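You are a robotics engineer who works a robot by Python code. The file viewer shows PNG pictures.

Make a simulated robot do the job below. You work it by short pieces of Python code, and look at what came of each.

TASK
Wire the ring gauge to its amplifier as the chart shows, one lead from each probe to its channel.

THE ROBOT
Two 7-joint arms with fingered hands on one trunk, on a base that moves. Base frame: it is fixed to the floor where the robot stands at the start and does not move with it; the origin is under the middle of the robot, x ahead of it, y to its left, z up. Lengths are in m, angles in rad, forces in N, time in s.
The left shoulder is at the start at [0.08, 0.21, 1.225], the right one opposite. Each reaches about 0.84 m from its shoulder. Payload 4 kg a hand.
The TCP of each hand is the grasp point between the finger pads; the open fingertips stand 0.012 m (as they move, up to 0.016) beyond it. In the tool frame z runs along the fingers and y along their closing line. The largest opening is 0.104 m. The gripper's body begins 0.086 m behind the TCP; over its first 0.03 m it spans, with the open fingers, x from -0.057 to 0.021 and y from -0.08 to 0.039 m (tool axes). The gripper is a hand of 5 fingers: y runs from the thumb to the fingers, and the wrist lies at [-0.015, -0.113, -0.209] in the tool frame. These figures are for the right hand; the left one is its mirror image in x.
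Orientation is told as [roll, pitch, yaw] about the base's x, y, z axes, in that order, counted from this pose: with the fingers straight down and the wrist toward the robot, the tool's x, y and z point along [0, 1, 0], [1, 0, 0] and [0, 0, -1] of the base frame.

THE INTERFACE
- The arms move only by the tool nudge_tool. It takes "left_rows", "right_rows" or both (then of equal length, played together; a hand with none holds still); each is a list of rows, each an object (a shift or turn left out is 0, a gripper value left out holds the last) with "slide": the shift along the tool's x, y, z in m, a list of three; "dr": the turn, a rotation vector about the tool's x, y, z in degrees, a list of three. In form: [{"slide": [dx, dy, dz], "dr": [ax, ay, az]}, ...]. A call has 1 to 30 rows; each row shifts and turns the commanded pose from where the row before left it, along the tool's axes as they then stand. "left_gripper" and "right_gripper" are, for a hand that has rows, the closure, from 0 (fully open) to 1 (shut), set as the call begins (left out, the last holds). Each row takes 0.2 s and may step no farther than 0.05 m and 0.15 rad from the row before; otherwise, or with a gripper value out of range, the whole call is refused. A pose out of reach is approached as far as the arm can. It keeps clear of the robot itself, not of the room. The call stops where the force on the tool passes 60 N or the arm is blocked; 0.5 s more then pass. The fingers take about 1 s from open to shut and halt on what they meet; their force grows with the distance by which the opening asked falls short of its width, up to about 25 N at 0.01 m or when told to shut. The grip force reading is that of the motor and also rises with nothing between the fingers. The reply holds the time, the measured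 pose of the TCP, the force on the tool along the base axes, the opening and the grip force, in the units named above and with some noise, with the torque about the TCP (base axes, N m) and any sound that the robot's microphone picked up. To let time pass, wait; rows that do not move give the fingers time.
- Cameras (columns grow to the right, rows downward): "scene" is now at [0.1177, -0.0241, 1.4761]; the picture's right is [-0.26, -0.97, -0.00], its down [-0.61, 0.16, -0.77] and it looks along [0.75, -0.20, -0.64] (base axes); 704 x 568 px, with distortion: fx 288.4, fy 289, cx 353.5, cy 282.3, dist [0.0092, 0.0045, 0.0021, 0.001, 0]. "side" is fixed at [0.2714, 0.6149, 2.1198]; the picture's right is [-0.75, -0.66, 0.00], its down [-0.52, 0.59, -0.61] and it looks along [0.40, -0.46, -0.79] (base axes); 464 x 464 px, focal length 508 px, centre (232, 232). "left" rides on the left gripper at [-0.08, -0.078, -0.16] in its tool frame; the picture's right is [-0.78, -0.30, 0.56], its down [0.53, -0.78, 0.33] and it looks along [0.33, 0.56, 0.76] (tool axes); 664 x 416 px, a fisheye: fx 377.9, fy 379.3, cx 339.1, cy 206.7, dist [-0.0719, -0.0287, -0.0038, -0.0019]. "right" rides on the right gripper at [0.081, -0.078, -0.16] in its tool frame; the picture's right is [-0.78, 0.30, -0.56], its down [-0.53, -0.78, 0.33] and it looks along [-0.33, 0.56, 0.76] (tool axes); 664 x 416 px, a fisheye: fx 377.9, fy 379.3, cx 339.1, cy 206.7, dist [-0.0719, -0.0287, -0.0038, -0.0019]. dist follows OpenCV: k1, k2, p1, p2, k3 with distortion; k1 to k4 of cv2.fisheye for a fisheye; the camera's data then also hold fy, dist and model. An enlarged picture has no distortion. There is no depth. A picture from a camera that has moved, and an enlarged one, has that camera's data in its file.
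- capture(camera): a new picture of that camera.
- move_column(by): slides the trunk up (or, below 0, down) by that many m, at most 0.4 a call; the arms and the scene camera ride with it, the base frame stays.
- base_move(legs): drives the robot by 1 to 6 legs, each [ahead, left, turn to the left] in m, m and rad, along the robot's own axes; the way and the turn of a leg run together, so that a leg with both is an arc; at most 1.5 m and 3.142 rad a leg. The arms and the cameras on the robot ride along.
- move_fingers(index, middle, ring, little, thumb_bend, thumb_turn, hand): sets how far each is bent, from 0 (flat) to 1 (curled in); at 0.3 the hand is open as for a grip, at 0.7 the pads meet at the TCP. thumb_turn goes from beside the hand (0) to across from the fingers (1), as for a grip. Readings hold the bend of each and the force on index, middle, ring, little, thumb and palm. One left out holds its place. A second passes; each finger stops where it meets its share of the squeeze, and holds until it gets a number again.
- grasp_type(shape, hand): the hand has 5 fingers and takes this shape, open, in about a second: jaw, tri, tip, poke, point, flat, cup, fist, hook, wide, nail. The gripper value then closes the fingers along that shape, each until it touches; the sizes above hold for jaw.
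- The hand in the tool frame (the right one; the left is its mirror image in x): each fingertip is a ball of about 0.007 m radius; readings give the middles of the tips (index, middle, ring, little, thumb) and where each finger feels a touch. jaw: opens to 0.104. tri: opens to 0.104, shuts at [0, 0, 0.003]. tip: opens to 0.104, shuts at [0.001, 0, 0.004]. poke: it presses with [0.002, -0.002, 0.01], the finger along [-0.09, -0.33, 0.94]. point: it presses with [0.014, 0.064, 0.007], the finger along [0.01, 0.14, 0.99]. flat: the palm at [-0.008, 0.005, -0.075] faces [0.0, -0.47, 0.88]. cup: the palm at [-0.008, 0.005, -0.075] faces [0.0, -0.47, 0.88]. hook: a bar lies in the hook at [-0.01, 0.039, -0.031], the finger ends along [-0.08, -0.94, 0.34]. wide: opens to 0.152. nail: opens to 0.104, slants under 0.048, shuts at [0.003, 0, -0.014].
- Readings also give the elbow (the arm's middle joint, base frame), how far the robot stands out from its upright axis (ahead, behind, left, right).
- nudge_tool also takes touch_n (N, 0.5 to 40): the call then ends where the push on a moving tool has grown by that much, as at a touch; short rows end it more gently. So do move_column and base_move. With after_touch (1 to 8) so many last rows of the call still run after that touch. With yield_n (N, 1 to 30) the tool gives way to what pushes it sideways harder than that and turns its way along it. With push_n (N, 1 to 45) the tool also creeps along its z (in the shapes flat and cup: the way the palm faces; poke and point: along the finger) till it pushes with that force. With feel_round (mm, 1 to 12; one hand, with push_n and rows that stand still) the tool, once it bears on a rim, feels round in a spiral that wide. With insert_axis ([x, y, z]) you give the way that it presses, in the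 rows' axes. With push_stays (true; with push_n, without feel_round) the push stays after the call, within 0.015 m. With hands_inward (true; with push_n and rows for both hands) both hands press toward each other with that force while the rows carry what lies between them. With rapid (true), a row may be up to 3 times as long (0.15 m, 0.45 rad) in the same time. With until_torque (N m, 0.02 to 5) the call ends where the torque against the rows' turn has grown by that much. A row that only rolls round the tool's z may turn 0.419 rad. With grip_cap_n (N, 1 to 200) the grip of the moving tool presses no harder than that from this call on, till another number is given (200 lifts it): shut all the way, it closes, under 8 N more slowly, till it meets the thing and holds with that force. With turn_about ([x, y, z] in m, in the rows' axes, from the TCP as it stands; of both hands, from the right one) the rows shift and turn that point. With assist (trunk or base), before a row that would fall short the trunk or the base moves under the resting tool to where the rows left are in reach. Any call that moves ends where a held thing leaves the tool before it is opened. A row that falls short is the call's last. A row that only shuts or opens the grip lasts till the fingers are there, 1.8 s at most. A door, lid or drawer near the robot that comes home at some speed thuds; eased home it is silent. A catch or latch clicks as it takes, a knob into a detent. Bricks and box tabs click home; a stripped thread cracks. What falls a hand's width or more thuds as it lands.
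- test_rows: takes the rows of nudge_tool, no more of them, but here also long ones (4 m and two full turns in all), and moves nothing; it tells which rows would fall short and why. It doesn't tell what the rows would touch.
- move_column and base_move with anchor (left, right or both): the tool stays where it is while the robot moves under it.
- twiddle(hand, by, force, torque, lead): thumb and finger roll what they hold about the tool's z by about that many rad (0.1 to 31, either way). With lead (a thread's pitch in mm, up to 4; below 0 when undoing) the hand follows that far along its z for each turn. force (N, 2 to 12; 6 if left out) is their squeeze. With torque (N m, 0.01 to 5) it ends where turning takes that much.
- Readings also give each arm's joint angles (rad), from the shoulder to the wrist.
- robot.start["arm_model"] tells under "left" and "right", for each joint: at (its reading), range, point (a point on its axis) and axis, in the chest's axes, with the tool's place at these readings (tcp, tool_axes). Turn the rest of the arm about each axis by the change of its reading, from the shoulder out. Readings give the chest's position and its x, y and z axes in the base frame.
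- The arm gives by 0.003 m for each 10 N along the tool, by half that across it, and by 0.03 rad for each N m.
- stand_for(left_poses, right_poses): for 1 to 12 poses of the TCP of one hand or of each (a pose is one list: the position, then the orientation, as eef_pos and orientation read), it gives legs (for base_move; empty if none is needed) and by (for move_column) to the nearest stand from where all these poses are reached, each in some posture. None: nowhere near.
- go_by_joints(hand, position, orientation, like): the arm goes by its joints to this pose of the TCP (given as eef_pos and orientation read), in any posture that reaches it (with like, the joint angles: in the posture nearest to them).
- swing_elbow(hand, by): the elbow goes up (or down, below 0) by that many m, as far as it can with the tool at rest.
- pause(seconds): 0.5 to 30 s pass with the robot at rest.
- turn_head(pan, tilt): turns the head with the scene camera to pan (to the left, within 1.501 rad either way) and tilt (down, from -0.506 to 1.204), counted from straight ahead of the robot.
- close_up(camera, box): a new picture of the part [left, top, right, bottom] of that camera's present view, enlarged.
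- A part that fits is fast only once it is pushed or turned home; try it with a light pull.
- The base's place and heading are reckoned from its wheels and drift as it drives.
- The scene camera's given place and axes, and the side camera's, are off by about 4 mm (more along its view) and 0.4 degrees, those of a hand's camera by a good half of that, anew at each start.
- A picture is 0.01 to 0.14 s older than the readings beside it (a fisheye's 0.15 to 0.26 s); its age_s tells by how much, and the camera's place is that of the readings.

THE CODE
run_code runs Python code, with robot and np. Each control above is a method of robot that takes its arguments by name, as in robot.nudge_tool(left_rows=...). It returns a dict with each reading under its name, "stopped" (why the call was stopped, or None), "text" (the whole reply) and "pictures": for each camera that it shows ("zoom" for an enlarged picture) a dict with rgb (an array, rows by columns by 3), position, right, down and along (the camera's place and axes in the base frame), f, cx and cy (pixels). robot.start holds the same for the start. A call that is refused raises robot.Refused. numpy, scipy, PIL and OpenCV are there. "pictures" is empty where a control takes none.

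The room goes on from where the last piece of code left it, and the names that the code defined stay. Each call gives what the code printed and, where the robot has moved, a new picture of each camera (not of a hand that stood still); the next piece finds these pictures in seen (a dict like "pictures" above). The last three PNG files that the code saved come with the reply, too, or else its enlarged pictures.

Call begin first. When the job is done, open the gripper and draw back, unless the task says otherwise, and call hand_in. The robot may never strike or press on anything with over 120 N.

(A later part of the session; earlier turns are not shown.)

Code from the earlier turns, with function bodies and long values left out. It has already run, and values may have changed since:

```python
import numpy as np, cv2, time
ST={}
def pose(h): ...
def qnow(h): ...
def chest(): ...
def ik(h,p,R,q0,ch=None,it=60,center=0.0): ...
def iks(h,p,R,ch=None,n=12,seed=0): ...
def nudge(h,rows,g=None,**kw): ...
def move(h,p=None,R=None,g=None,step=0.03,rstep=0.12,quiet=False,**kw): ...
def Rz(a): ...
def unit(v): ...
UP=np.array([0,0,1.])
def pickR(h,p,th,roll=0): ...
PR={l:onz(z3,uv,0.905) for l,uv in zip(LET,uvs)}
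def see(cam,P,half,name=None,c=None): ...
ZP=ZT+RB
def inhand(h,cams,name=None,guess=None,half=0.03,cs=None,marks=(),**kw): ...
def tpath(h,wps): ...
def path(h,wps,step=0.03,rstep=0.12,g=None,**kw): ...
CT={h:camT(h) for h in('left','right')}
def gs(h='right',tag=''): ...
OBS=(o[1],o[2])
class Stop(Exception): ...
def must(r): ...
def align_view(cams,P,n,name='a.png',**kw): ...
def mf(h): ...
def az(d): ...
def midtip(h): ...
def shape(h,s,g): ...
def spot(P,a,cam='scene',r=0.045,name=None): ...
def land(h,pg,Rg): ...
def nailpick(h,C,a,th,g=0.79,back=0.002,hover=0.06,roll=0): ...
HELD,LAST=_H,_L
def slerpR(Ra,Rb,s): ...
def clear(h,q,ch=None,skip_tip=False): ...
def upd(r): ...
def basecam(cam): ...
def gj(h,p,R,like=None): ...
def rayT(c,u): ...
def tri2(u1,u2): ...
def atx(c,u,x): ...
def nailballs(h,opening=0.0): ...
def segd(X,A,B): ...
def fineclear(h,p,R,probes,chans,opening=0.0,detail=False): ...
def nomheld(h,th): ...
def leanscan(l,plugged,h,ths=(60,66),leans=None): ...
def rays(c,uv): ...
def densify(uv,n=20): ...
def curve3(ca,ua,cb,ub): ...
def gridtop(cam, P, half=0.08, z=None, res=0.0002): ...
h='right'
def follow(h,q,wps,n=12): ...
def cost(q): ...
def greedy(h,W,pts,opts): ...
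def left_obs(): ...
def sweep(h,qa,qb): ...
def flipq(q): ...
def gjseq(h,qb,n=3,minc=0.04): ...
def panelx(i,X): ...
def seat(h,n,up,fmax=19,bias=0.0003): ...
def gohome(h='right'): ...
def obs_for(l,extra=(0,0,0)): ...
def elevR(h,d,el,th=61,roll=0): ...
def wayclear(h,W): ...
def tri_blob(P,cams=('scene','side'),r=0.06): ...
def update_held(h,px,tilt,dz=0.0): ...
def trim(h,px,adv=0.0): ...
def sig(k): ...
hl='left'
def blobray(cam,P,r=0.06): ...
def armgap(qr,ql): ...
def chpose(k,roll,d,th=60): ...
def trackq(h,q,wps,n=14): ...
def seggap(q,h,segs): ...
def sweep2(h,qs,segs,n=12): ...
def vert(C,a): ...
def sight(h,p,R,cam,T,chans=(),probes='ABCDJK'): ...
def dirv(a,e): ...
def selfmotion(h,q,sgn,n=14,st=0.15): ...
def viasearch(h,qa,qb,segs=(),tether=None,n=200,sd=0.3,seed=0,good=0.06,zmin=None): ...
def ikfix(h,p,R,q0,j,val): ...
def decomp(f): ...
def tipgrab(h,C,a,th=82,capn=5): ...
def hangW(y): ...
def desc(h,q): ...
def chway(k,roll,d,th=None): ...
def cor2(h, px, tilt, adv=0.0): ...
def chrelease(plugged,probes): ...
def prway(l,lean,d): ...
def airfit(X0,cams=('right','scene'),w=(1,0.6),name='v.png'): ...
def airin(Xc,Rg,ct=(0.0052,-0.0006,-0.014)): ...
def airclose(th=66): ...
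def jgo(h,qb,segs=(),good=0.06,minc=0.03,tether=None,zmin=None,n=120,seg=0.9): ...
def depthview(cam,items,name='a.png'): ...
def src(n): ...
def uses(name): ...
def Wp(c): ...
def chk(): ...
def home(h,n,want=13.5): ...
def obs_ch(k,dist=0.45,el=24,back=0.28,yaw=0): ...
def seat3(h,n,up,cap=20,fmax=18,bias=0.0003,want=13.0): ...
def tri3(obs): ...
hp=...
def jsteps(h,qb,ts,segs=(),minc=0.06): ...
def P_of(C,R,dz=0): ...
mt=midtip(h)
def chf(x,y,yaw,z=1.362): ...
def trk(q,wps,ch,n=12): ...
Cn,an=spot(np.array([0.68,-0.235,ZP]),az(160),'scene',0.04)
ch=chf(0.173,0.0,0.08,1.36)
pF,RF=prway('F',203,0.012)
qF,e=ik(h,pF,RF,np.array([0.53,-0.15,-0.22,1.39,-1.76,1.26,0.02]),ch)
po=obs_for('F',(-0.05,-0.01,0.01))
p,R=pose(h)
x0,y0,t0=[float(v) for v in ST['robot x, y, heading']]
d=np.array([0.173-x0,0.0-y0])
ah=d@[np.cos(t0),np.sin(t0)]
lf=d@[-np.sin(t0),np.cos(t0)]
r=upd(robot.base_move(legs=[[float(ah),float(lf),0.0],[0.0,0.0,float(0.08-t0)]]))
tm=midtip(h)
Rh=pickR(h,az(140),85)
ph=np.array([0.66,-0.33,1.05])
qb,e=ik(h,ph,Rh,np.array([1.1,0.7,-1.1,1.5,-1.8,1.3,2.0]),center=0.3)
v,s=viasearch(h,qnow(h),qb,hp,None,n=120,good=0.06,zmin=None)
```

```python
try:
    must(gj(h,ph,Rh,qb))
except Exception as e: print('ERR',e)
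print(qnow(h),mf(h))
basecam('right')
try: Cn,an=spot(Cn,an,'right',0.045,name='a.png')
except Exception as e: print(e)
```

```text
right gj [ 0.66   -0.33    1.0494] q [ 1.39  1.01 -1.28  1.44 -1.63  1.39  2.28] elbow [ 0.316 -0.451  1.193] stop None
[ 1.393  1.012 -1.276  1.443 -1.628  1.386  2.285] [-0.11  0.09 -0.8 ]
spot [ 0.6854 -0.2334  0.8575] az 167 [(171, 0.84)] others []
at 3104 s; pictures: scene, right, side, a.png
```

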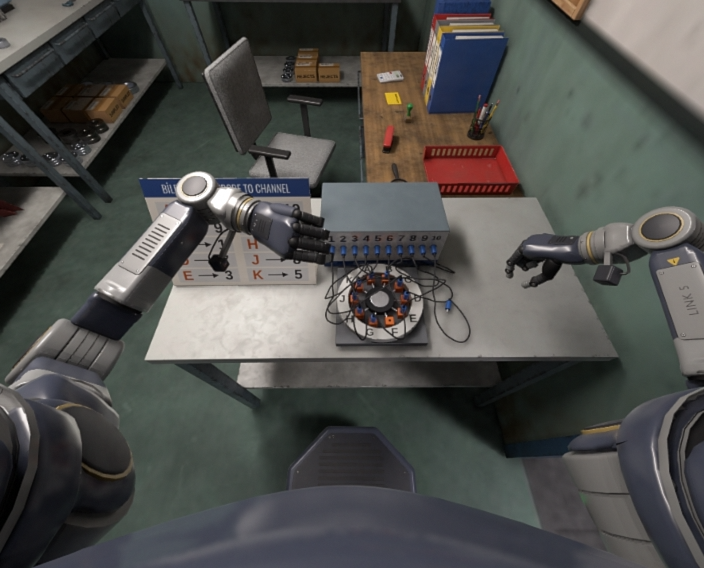

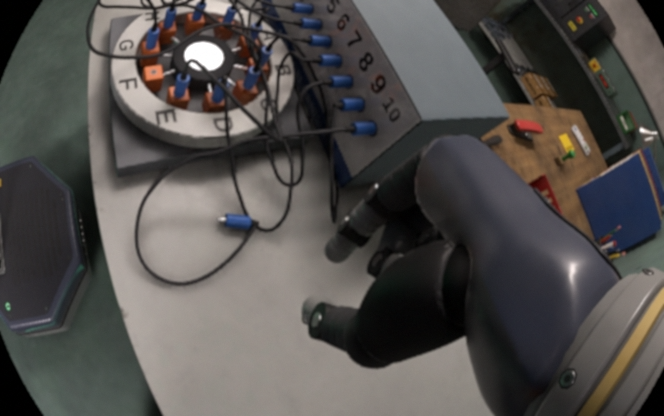

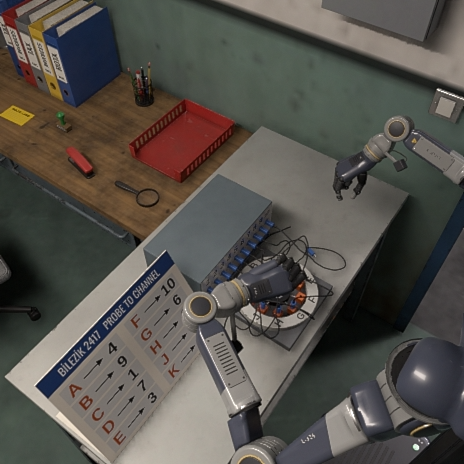

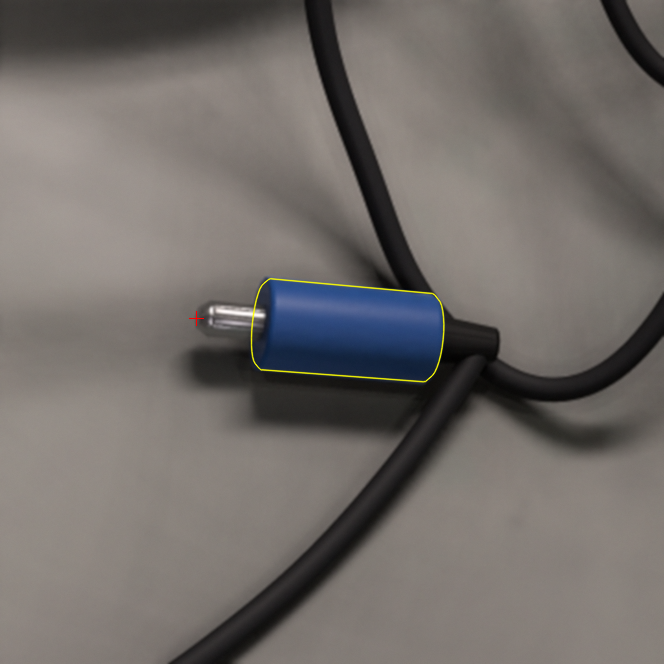

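```python
Rt=pickR(h,an,85)
W=[P_of(Cn+np.array([0,-0.07,0]),slerpR(pose(h)[1],Rt,0.8),0.07),P_of(Cn,Rt,0.028)]
print(tpath(h,W+[P_of(Cn,Rt,0)]))
try: must(path(h,W,step=0.008,rstep=0.06,touch_n=2.5))
except Stop as e: print('STOP',e)
basecam('right')
try: Cn,an=spot(Cn,an,'right',0.035,name='a.png')
except Exception as e: print(e)
c=see('side',np.array([0.68,-0.22,0.95]),0.12,name='b.png')
```

```text
every row is in reach
right at [ 0.6862 -0.233   0.8891] err mm 0.2 F [ 0.57 -0.65  0.6 ] gap 0.0212 q [ 0.97  0.86 -1.37  0.96 -1.59  1.25  1.73] stop: None
spot [ 0.6886 -0.2344  0.8575] az 166 [(195, 0.46)] others []
at 3113 s; pictures: scene, right, side, a.png, b.png
```

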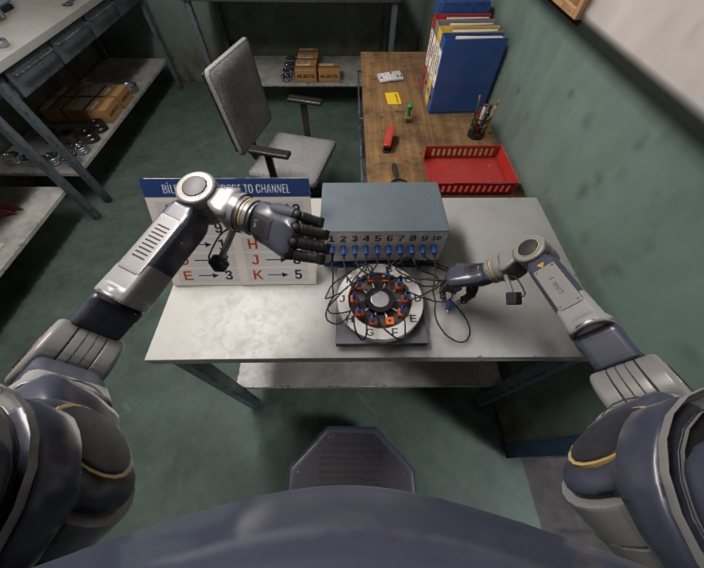

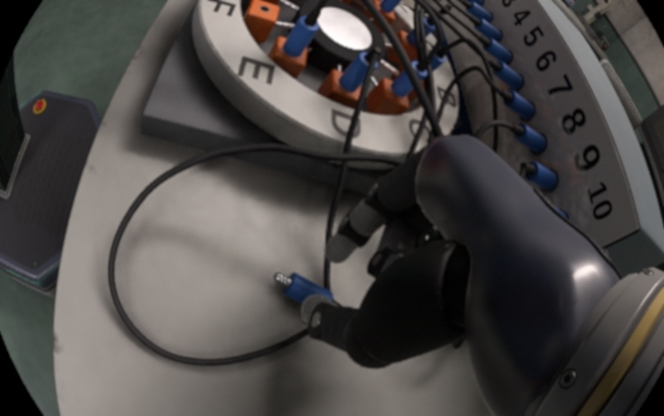

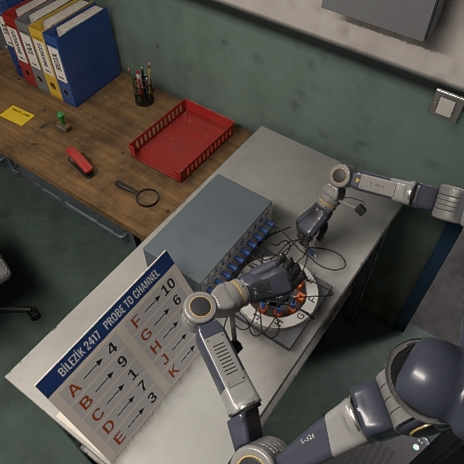

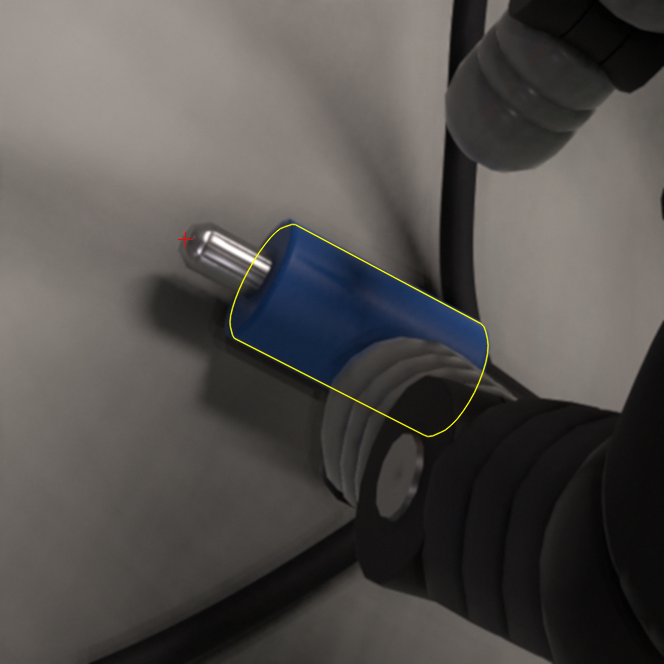

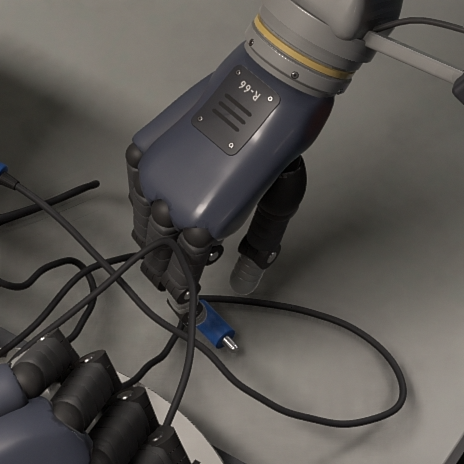

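```python
try:
    tipgrab(h,Cn+an*0.001,an,85)
    p,R=pose(h); move(h,p+UP*0.012,step=0.004,quiet=True); gs(h,'lift'); print(mf(h))
except Stop as e: print('STOP',e)
c=see('right',pose(h)[0],0.05,name='a.png')
```

```text
landed tips z 0.8643 0.8657 [0.0, 0.0, 0.0, 0.0, 0.7, 0.0] touch
STOP landed high
at 3115 s; pictures: scene, right, side, a.png
```

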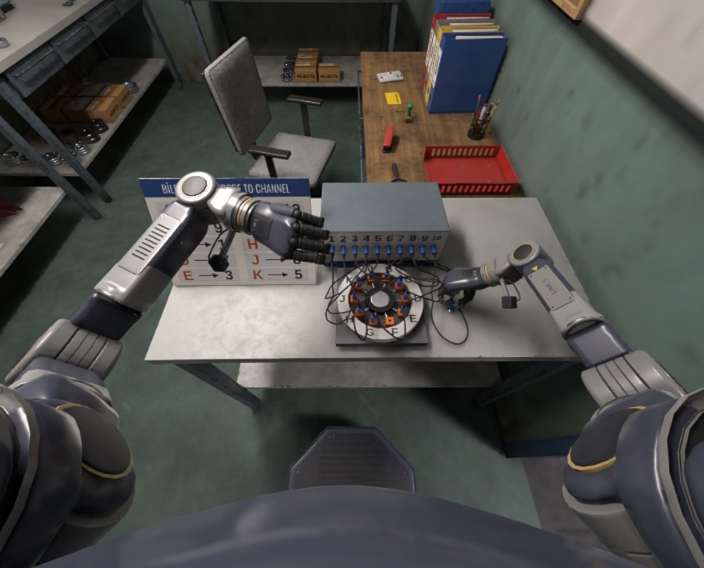

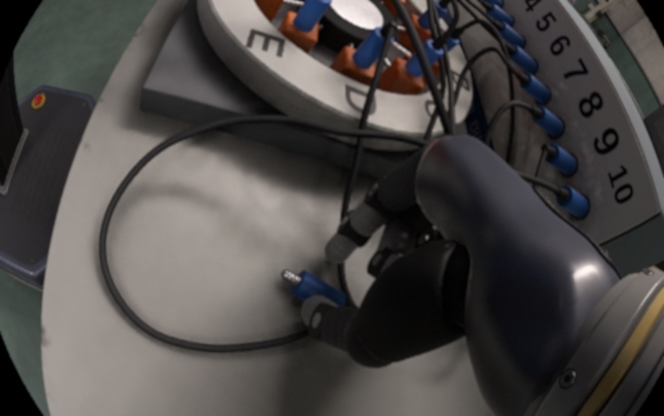

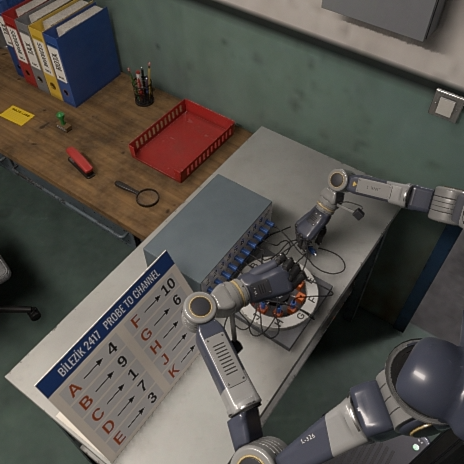

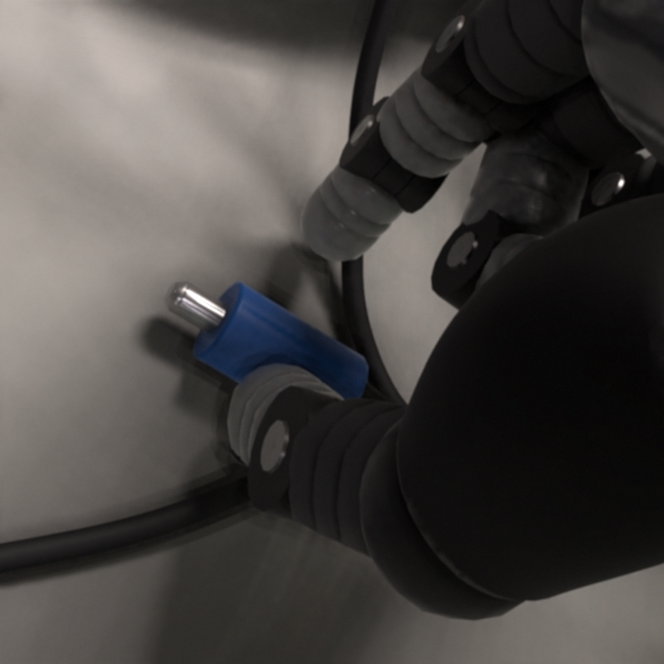

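```python
p,R=pose(h); move(h,p+UP*0.012,step=0.004,quiet=True)
nudge(h,[{}]*3,g=0.83); print(ST['right_finger_gap'],midtip(h))
basecam('right'); Cn,an=spot(Cn,an,'right',0.035)
try:
    side_=np.cross(an,UP)
    tipgrab(h,Cn+an*0.005+side_*0.001,an,85)
    p,R=pose(h); move(h,p+UP*0.012,step=0.004,quiet=True); gs(h,'lift'); print(mf(h))
except Stop as e: print('STOP',e)
c=see('right',pose(h)[0],0.05,name='a.png')
```

```text
0.0175 [ 0.0005 -0.0009  0.0022]
Traceback (most recent call last):
  File "code481", line 3, in <module>
    basecam('right'); Cn,an=spot(Cn,an,'right',0.035)
                            ~~~~^^^^^^^^^^^^^^^^^^^^^
IndexError: list index out of range
at 3118 s; pictures: scene, right, side, 4404_zoom.png
```

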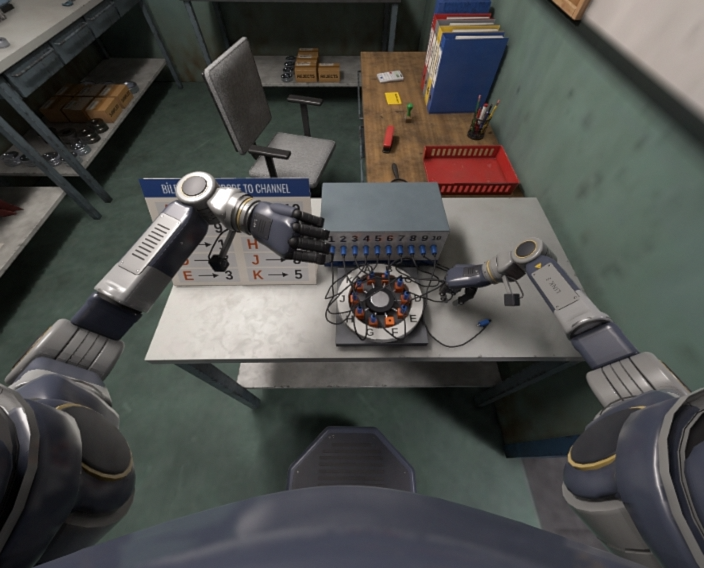

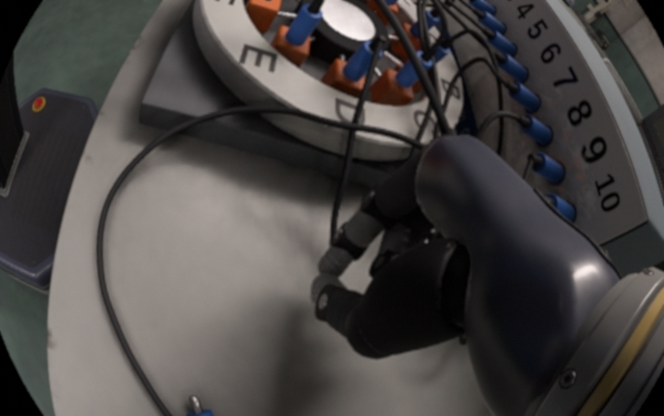

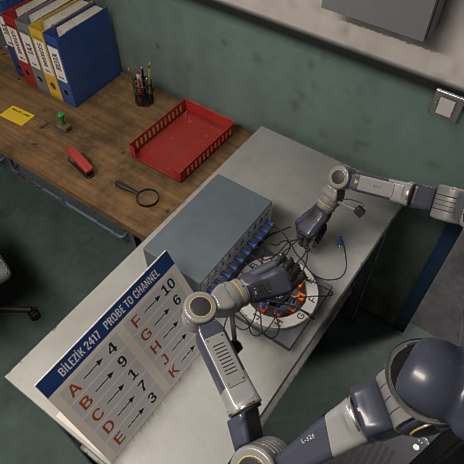

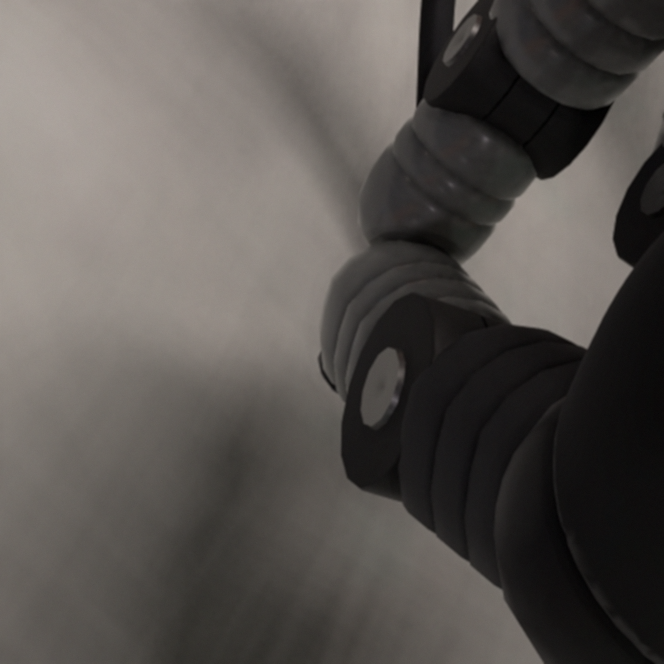

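```python
upd(robot.pause(seconds=0.5)); gs(h); print(mf(h))
p,R=pose(h)
must(path(h,[(p+UP*0.015+np.array([0,-0.02,0]),R),(p+UP*0.06+np.array([0,-0.07,0]),R)],step=0.008,touch_n=2.5)); gs(h)
for c in ['right','scene']: basecam(c)
c=see('scene',np.array([0.64,-0.28,0.88]),0.14,name='b.png')
Cn,an=spot(np.array([0.63,-0.33,ZP]),az(120),'scene',0.05,name='a.png')
```

```text
gap 0.0174 f [0.0, 0.0, 0.1, 0.0, 0.0, 0.0] tips [0.0008 0.0161 0.0034] [ 0.0007 -0.0169  0.0035] touch None 
[-0.05  0.03  0.17]
right at [ 0.6886 -0.3032  0.9405] err mm 1.4 F [ 0.12 -0.19 -0.1 ] gap 0.0175 q [ 1.05  0.98 -1.32  0.93 -1.52  1.4   1.66] stop: None
 gap 0.0175 f [0.1, 0.0, 0.0, 0.0, 0.0, 0.0] tips [0.0008 0.0161 0.0034] [ 0.0007 -0.0169  0.0035] touch None 
spot [ 0.6395 -0.3255  0.8575] az 115 [(208, 0.6)] others []
at 3122 s; pictures: scene, right, side, b.png, a.png
```

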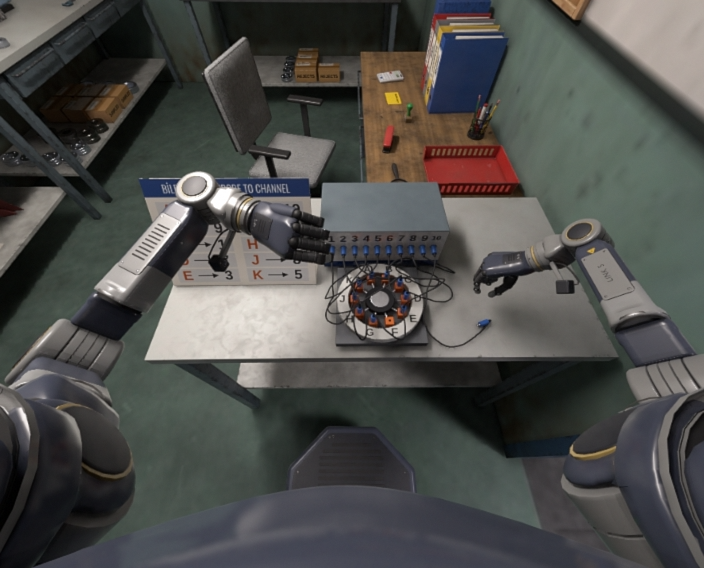

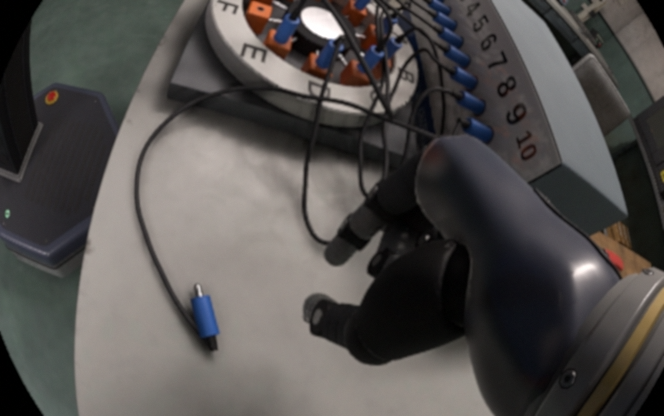

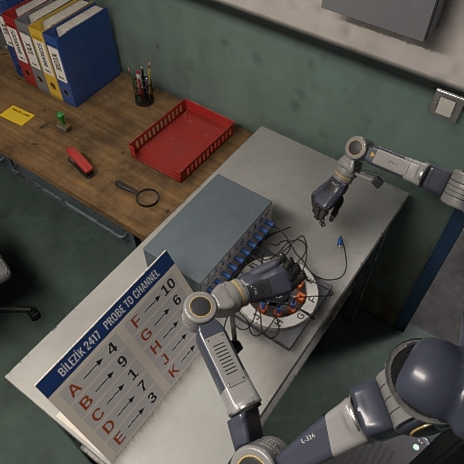

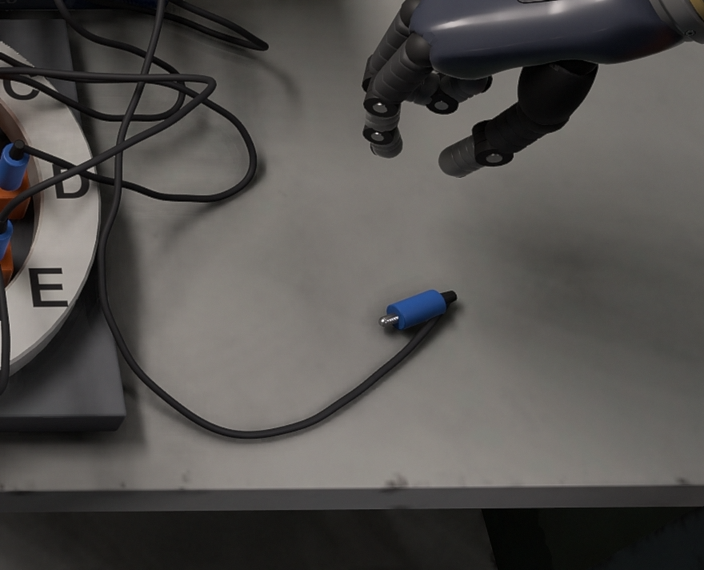

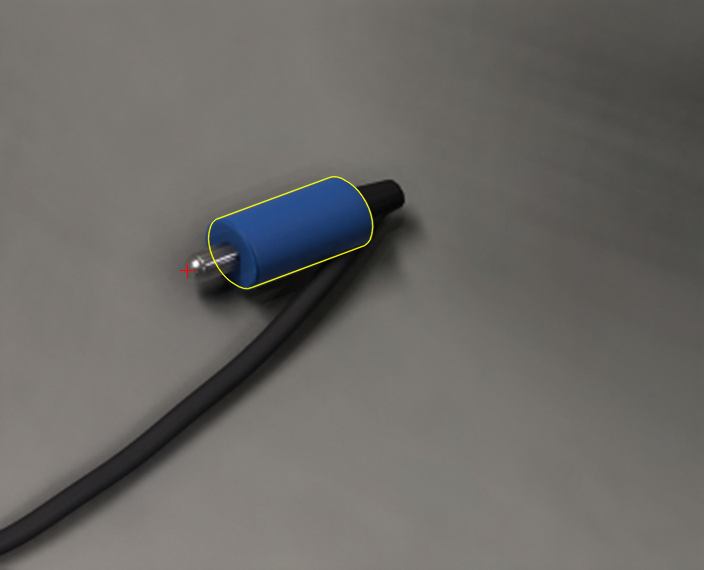

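```python
Cn,an=spot(Cn,an,'right',0.04)
lf_=np.cross(UP,an); Rt=pickR(h,an,85); tm=midtip(h)
Q0=Cn+an*0.022-lf_*0.005
W=[P_of(Q0,Rt,0.06),P_of(Q0,Rt,0.02)]
print(tpath(h,W+[P_of(Q0,Rt,0)]))
must(path(h,W,step=0.012,rstep=0.08,touch_n=2.5))
basecam('right'); Cn,an=spot(Cn,an,'right',0.04,name='a.png')
```

```text
spot [ 0.6418 -0.3273  0.8575] az 115 [(176, 0.92)] others []
every row is in reach
right at [ 0.6365 -0.3071  0.8798] err mm 2.0 F [-0.47 -0.35  1.1 ] gap 0.0175 q [ 1.67  0.59 -1.59  1.44 -2.09  0.95  2.47] stop: None
Traceback (most recent call last):
  File "code483", line 7, in <module>
    basecam('right'); Cn,an=spot(Cn,an,'right',0.04,name='a.png')
                            ~~~~^^^^^^^^^^^^^^^^^^^^^^^^^^^^^^^^^
IndexError: list index out of range
at 3127 s; pictures: scene, right, side, 4417_zoom.png, 4423_zoom.png
```

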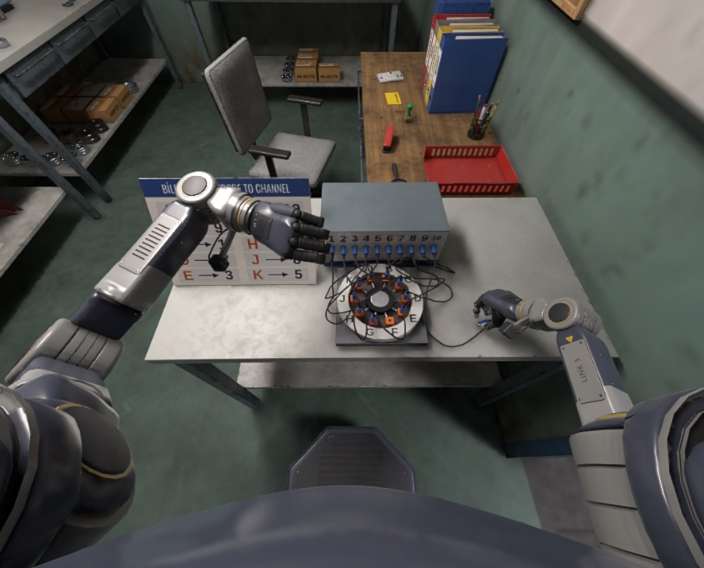

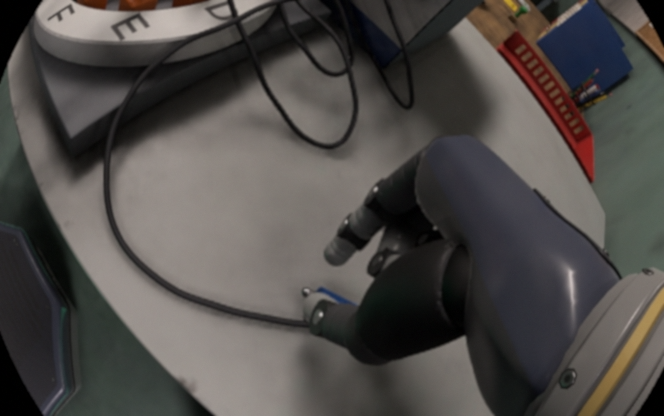

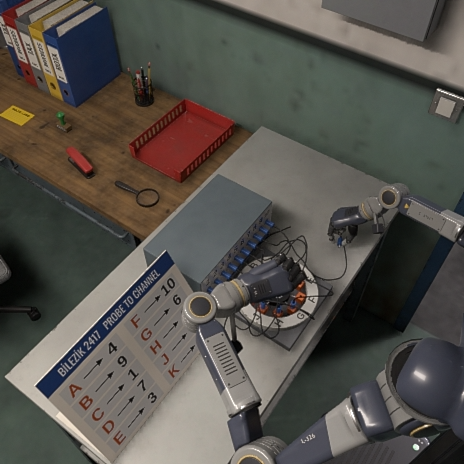

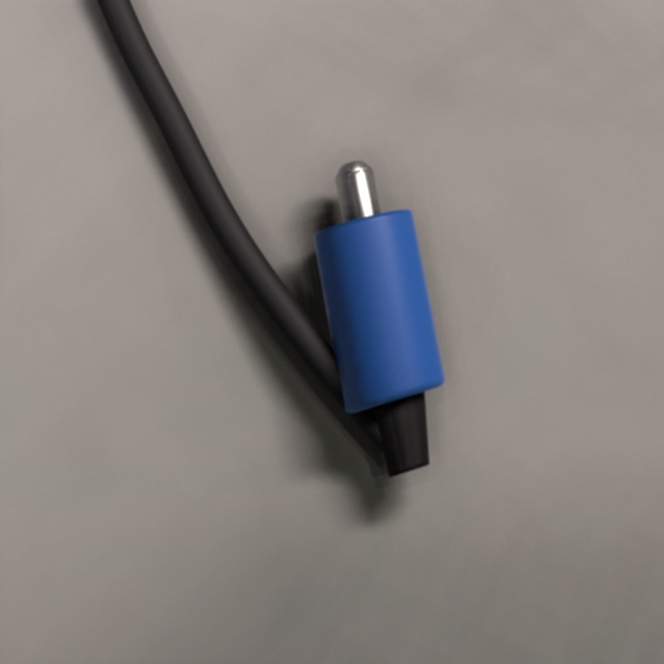

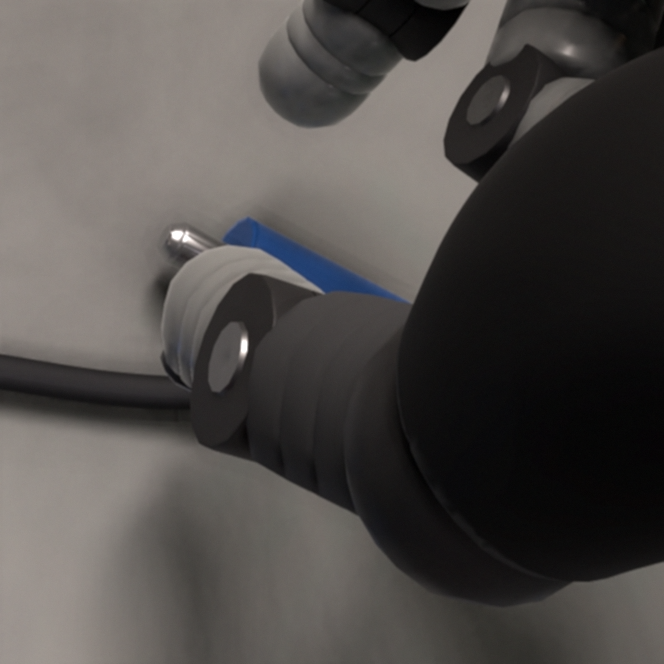

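```python
pg,_=P_of(Q0,Rt,0)
z=land(h,pg,Rt); print(z)
c=see('right',pose(h)[0],0.045,name='a.png')
if z<ZP+0.005:
    p,R=pose(h); move(h,p+UP*0.0012,quiet=True); p,R=pose(h)
    J0=Cn-an*0.027
    W=[(np.r_[(J0+Rz(-d)@(p-J0))[:2],p[2]],Rz(-d)@R) for d in (12,24,36,48)]
    print(tpath(h,W))
    must(path(h,W,step=0.004,rstep=0.06,touch_n=2.5))
    c=see('right',pose(h)[0],0.045,name='b.png')
    p,R=pose(h); move(h,p+UP*0.05,step=0.008,quiet=True)
    basecam('scene'); c=see('scene',np.array([0.64,-0.30,0.86]),0.09,name='c.png')
```

```text
landed tips z 0.8578 0.8577 [0.1, 0.1, 0.0, 0.1, 0.1, 0.1] touch
0.8577254920703039
every row is in reach
right at [ 0.6754 -0.3094  0.8618] err mm 2.8 F [-0.71  0.03  0.1 ] gap 0.0185 q [ 1.09  1.26 -2.38  1.49  0.22 -0.67  1.96] stop: None
at 3137 s; pictures: scene, right, side, a.png, b.png, c.png
```

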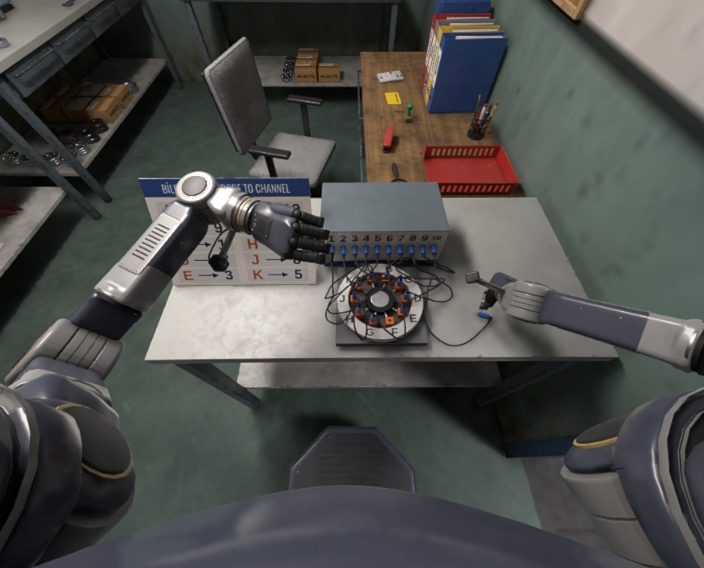

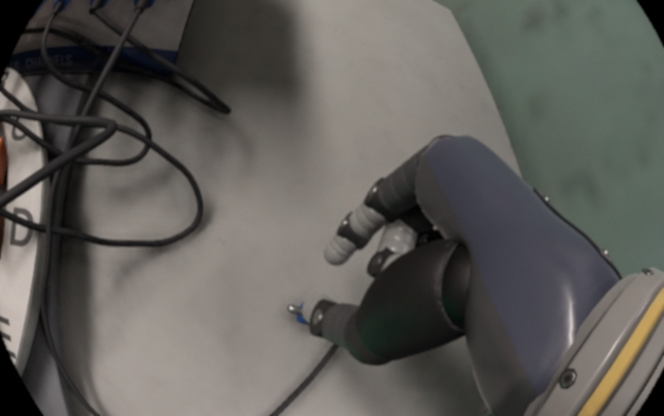

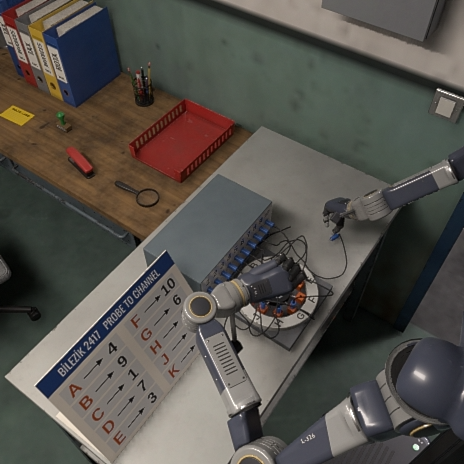

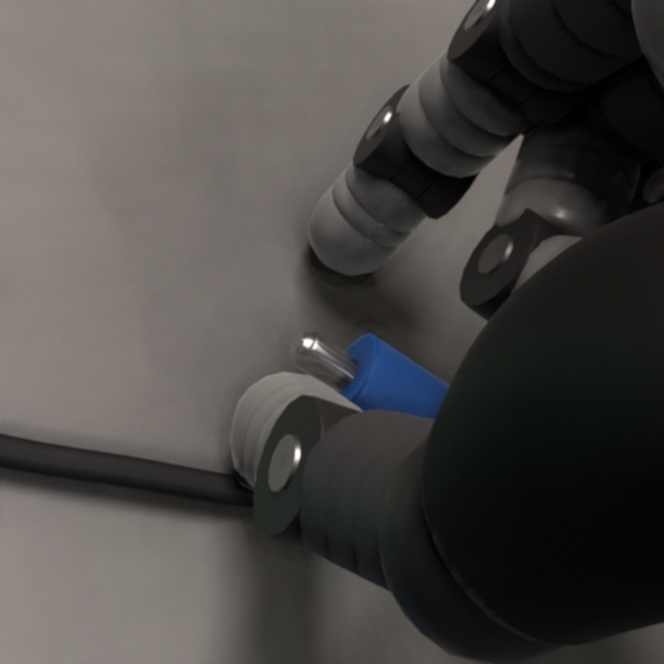

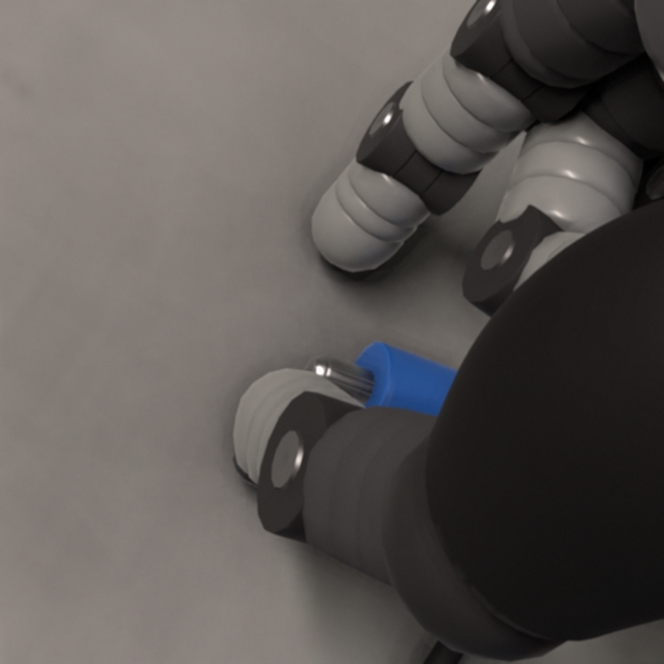

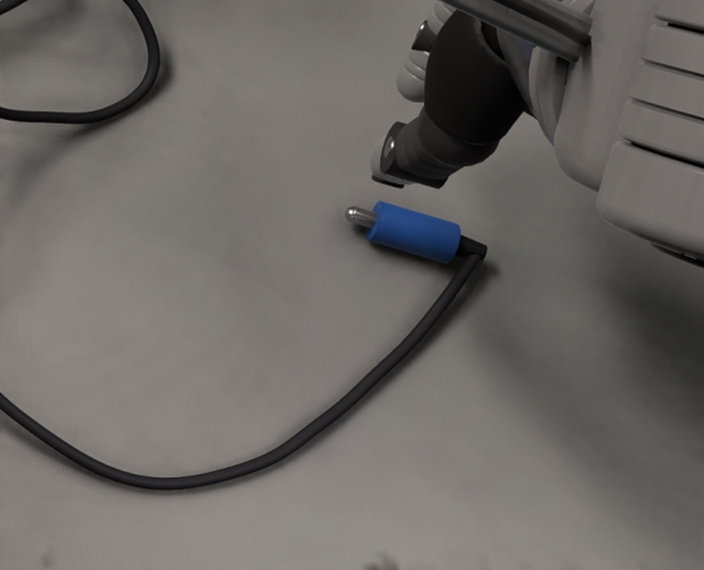

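```python
p,R=pose(h); move(h,p+UP*0.03,step=0.01,quiet=True)
shape(h,'nail',0.79); nudge(h,[{}]*2); mt=midtip(h)
Cn,an=spot(np.array([0.665,-0.33,ZP]),az(75),'scene',0.04,name='a.png')
Rg=pickR(h,an,62); pg=Cn-an*0.003-Rg@mt
pF,RF=prway('F',203,0.012)
Wp_=[(pg+UP*0.06,Rg),(pg,Rg)]
Wc=[(pg+UP*0.06,Rg),(np.array([0.61,-0.28,0.98]),slerpR(RF,Rg,0.65)),(np.array([0.56,-0.18,0.98]),slerpR(RF,Rg,0.2)),(pF+UP*0.02+az(260)*0.03,RF),(pF,RF)]
print(qnow(h),ST['right_elbow'])
print(tpath(h,Wp_+Wc))
r=trackq(h,qnow(h),Wp_+Wc); print(r)
S=iks(h,pg+UP*0.06,Rg,n=16); print(np.round(S,2))
```

```text
spot [ 0.6623 -0.3293  0.8575] az 77 [(229, 0.61)] others []
[ 1.187  1.407 -2.238  1.702  0.429 -0.771  1.745] [ 0.39  -0.478  1.325]
every row is in reach
([array([ 1.38,  1.33, -2.39,  1.41,  1.01,  0.05,  1.08]), array([ 1.35,  1.15, -2.38,  1.21,  0.65,  0.11,  1.34]), array([ 1.4 ,  1.31, -2.37,  1.41,  0.59,  0.03,  1.47]), array([ 1.83,  1.23, -2.31,  1.77,  0.23,  0.18,  0.71]), array([ 1.76,  1.2 , -2.53,  1.78,  0.22,  0.55, -0.43]), array([ 1.37,  1.03, -2.4 ,  1.61,  0.16,  0.44, -0.73]), array([ 1.35,  0.89, -2.35,  1.54, -0.01,  0.4 , -0.63])], 0.03)
[[ 1.07  0.18 -0.36  1.41  0.75 -1.15 -0.38]
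 [ 0.54  0.17  0.26  1.41  0.67 -1.21 -0.45]
 [ 0.14  0.22  0.76  1.41  0.59 -1.26 -0.53]
 [-0.19  0.38  1.3   1.41  0.42 -1.36 -0.7 ]
 [-0.24  0.62  1.63  1.41  0.17 -1.43 -0.94]
 [-1.37 -0.55  1.59  1.41  1.09 -0.81 -0.07]
 [ 1.41  1.3  -2.35  1.41  0.06  0.03  1.99]
 [ 1.4   1.31 -2.36  1.41  0.49  0.03  1.57]
 [ 1.54  1.14 -2.16  1.41 -1.56  0.2  -2.91]
 [-1.48 -0.96  1.17  1.41 -1.75  0.41 -2.97]]
at 3142 s; pictures: scene, right, side, a.png
```

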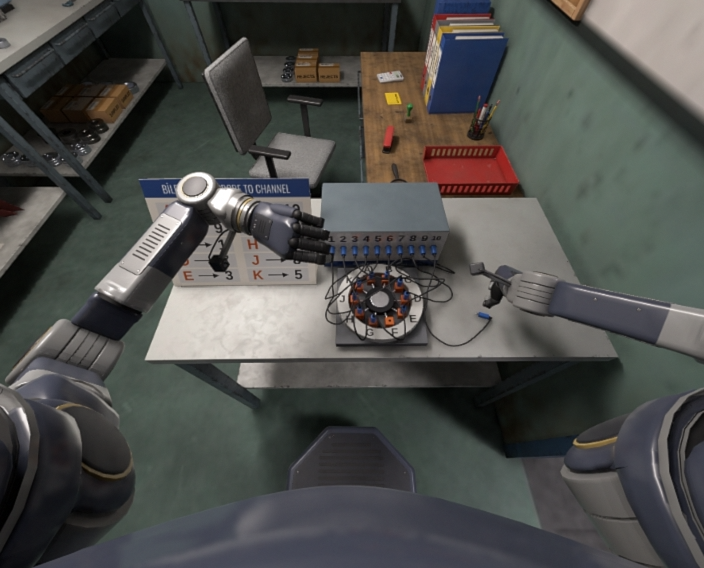

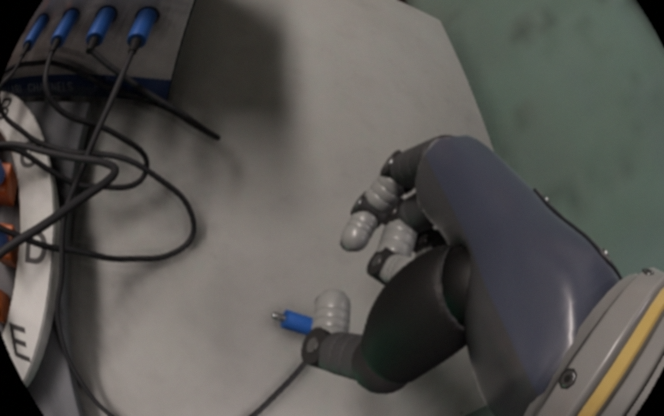

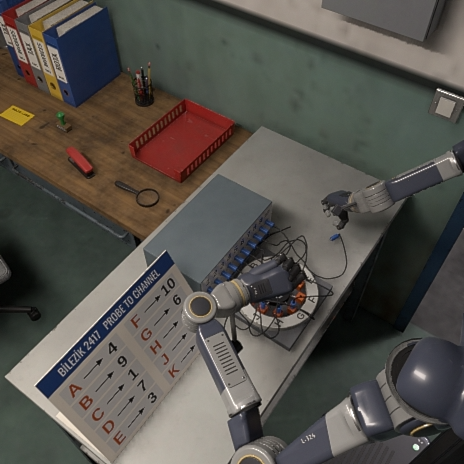

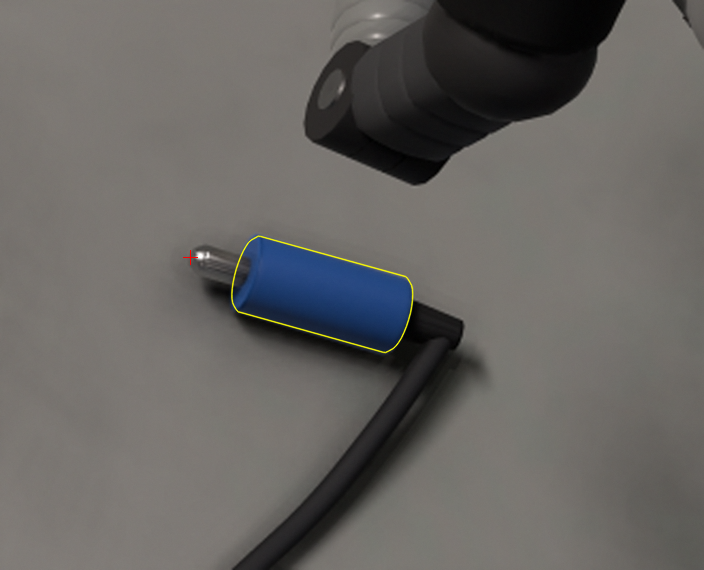

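```python
must(path(h,[(pg+UP*0.05,Rg)],step=0.012,rstep=0.06,touch_n=3))
print(qnow(h),ST['right_elbow'],clear(h,qnow(h),skip_tip=True))
print(tpath(h,[(pg,Rg)]+Wc))
```

```text
right at [ 0.6633 -0.3284  0.8938] err mm 0.9 F [-0.29 -0.13  0.4 ] gap 0.0221 q [ 1.41  1.27 -2.35  1.4   0.36  0.02  1.66] stop: None
[ 1.41   1.271 -2.351  1.395  0.361  0.019  1.66 ] [ 0.323 -0.49   1.283] (0.055, 'table', 2)
every row is in reach
at 3145 s; pictures: scene, right, side
```

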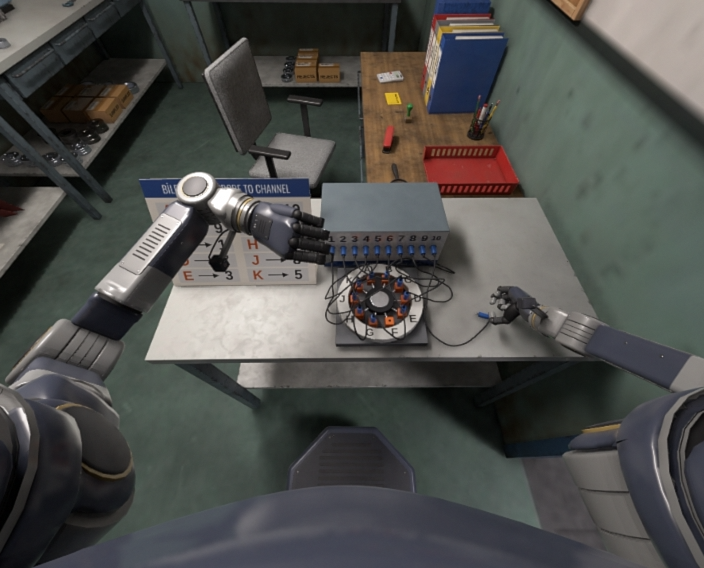

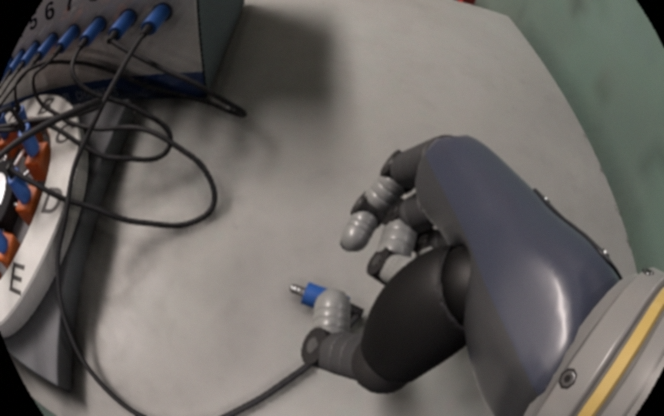

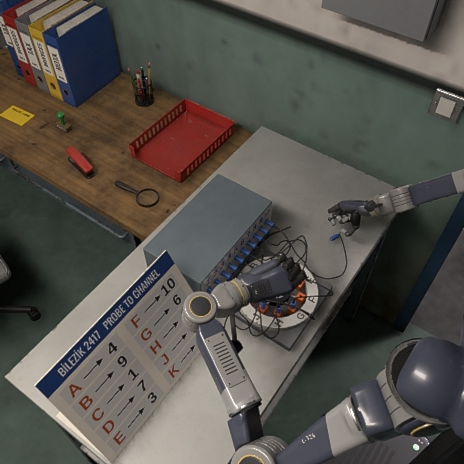

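```python
try:
    nailpick(h,Cn,an,62,back=0.003,hover=0.04)
    nudge(h,[{}]*3,g=1.0,grip_cap_n=25); gs(h)
    basecam('right'); inhand(h,['right'],name='a.png')
except Stop as e: print('STOP',e)
print(mf(h),qnow(h))
```

```text
right at [ 0.6641 -0.3278  0.8587] err mm 1.0 F [ 0.2   0.02 -0.1 ] gap 0.0221 q [ 1.4   1.16 -2.34  1.27  0.33  0.07  1.62] stop: None
refine [ 0.6622 -0.3311  0.8574] az 75 [(196, 0.65)] shift mm 1.8
landed tips z 0.8581 0.8595 [0.1, 0.0, 0.1, 0.1, 0.0, 0.0] touch
shut gap 0.0101 f [6.9, 0.0, 0.0, 0.0, 5.3, 0.0] tips [ 0.0031  0.0109 -0.0141] [ 0.003  -0.0143 -0.015 ] touch [[0.0025, 0.0078, -0.0128], None, None, None, [0.0045, -0.0089, -0.0105]] 
lift gap 0.0078 f [10.0, 0.0, 0.1, 0.0, 9.9, 0.0] tips [ 0.005   0.0108 -0.0139] [ 0.003  -0.0143 -0.015 ] touch [[0.0038, 0.0048, -0.0139], None, None, None, [0.005, -0.0087, -0.0119]] 
 gap 0.006 f [11.6, 0.0, 0.1, 0.0, 11.8, 0.0] tips [ 0.0041  0.009  -0.0133] [ 0.0025 -0.0136 -0.013 ] touch [[0.0025, 0.0048, -0.0133], None, None, None, [0.0049, -0.0093, -0.0131]] 
in hand [ 0.0033 -0.002  -0.0117] [ 0.7219 -0.0428  0.6906] theta 46.3 [(102, 0.6)] offs mm [array([0., 0., 0.])]
[ 0.01  0.1  -0.23] [ 1.408  1.152 -2.337  1.281  0.344  0.038  1.613]
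at 3153 s; pictures: scene, right, side, a.png
```

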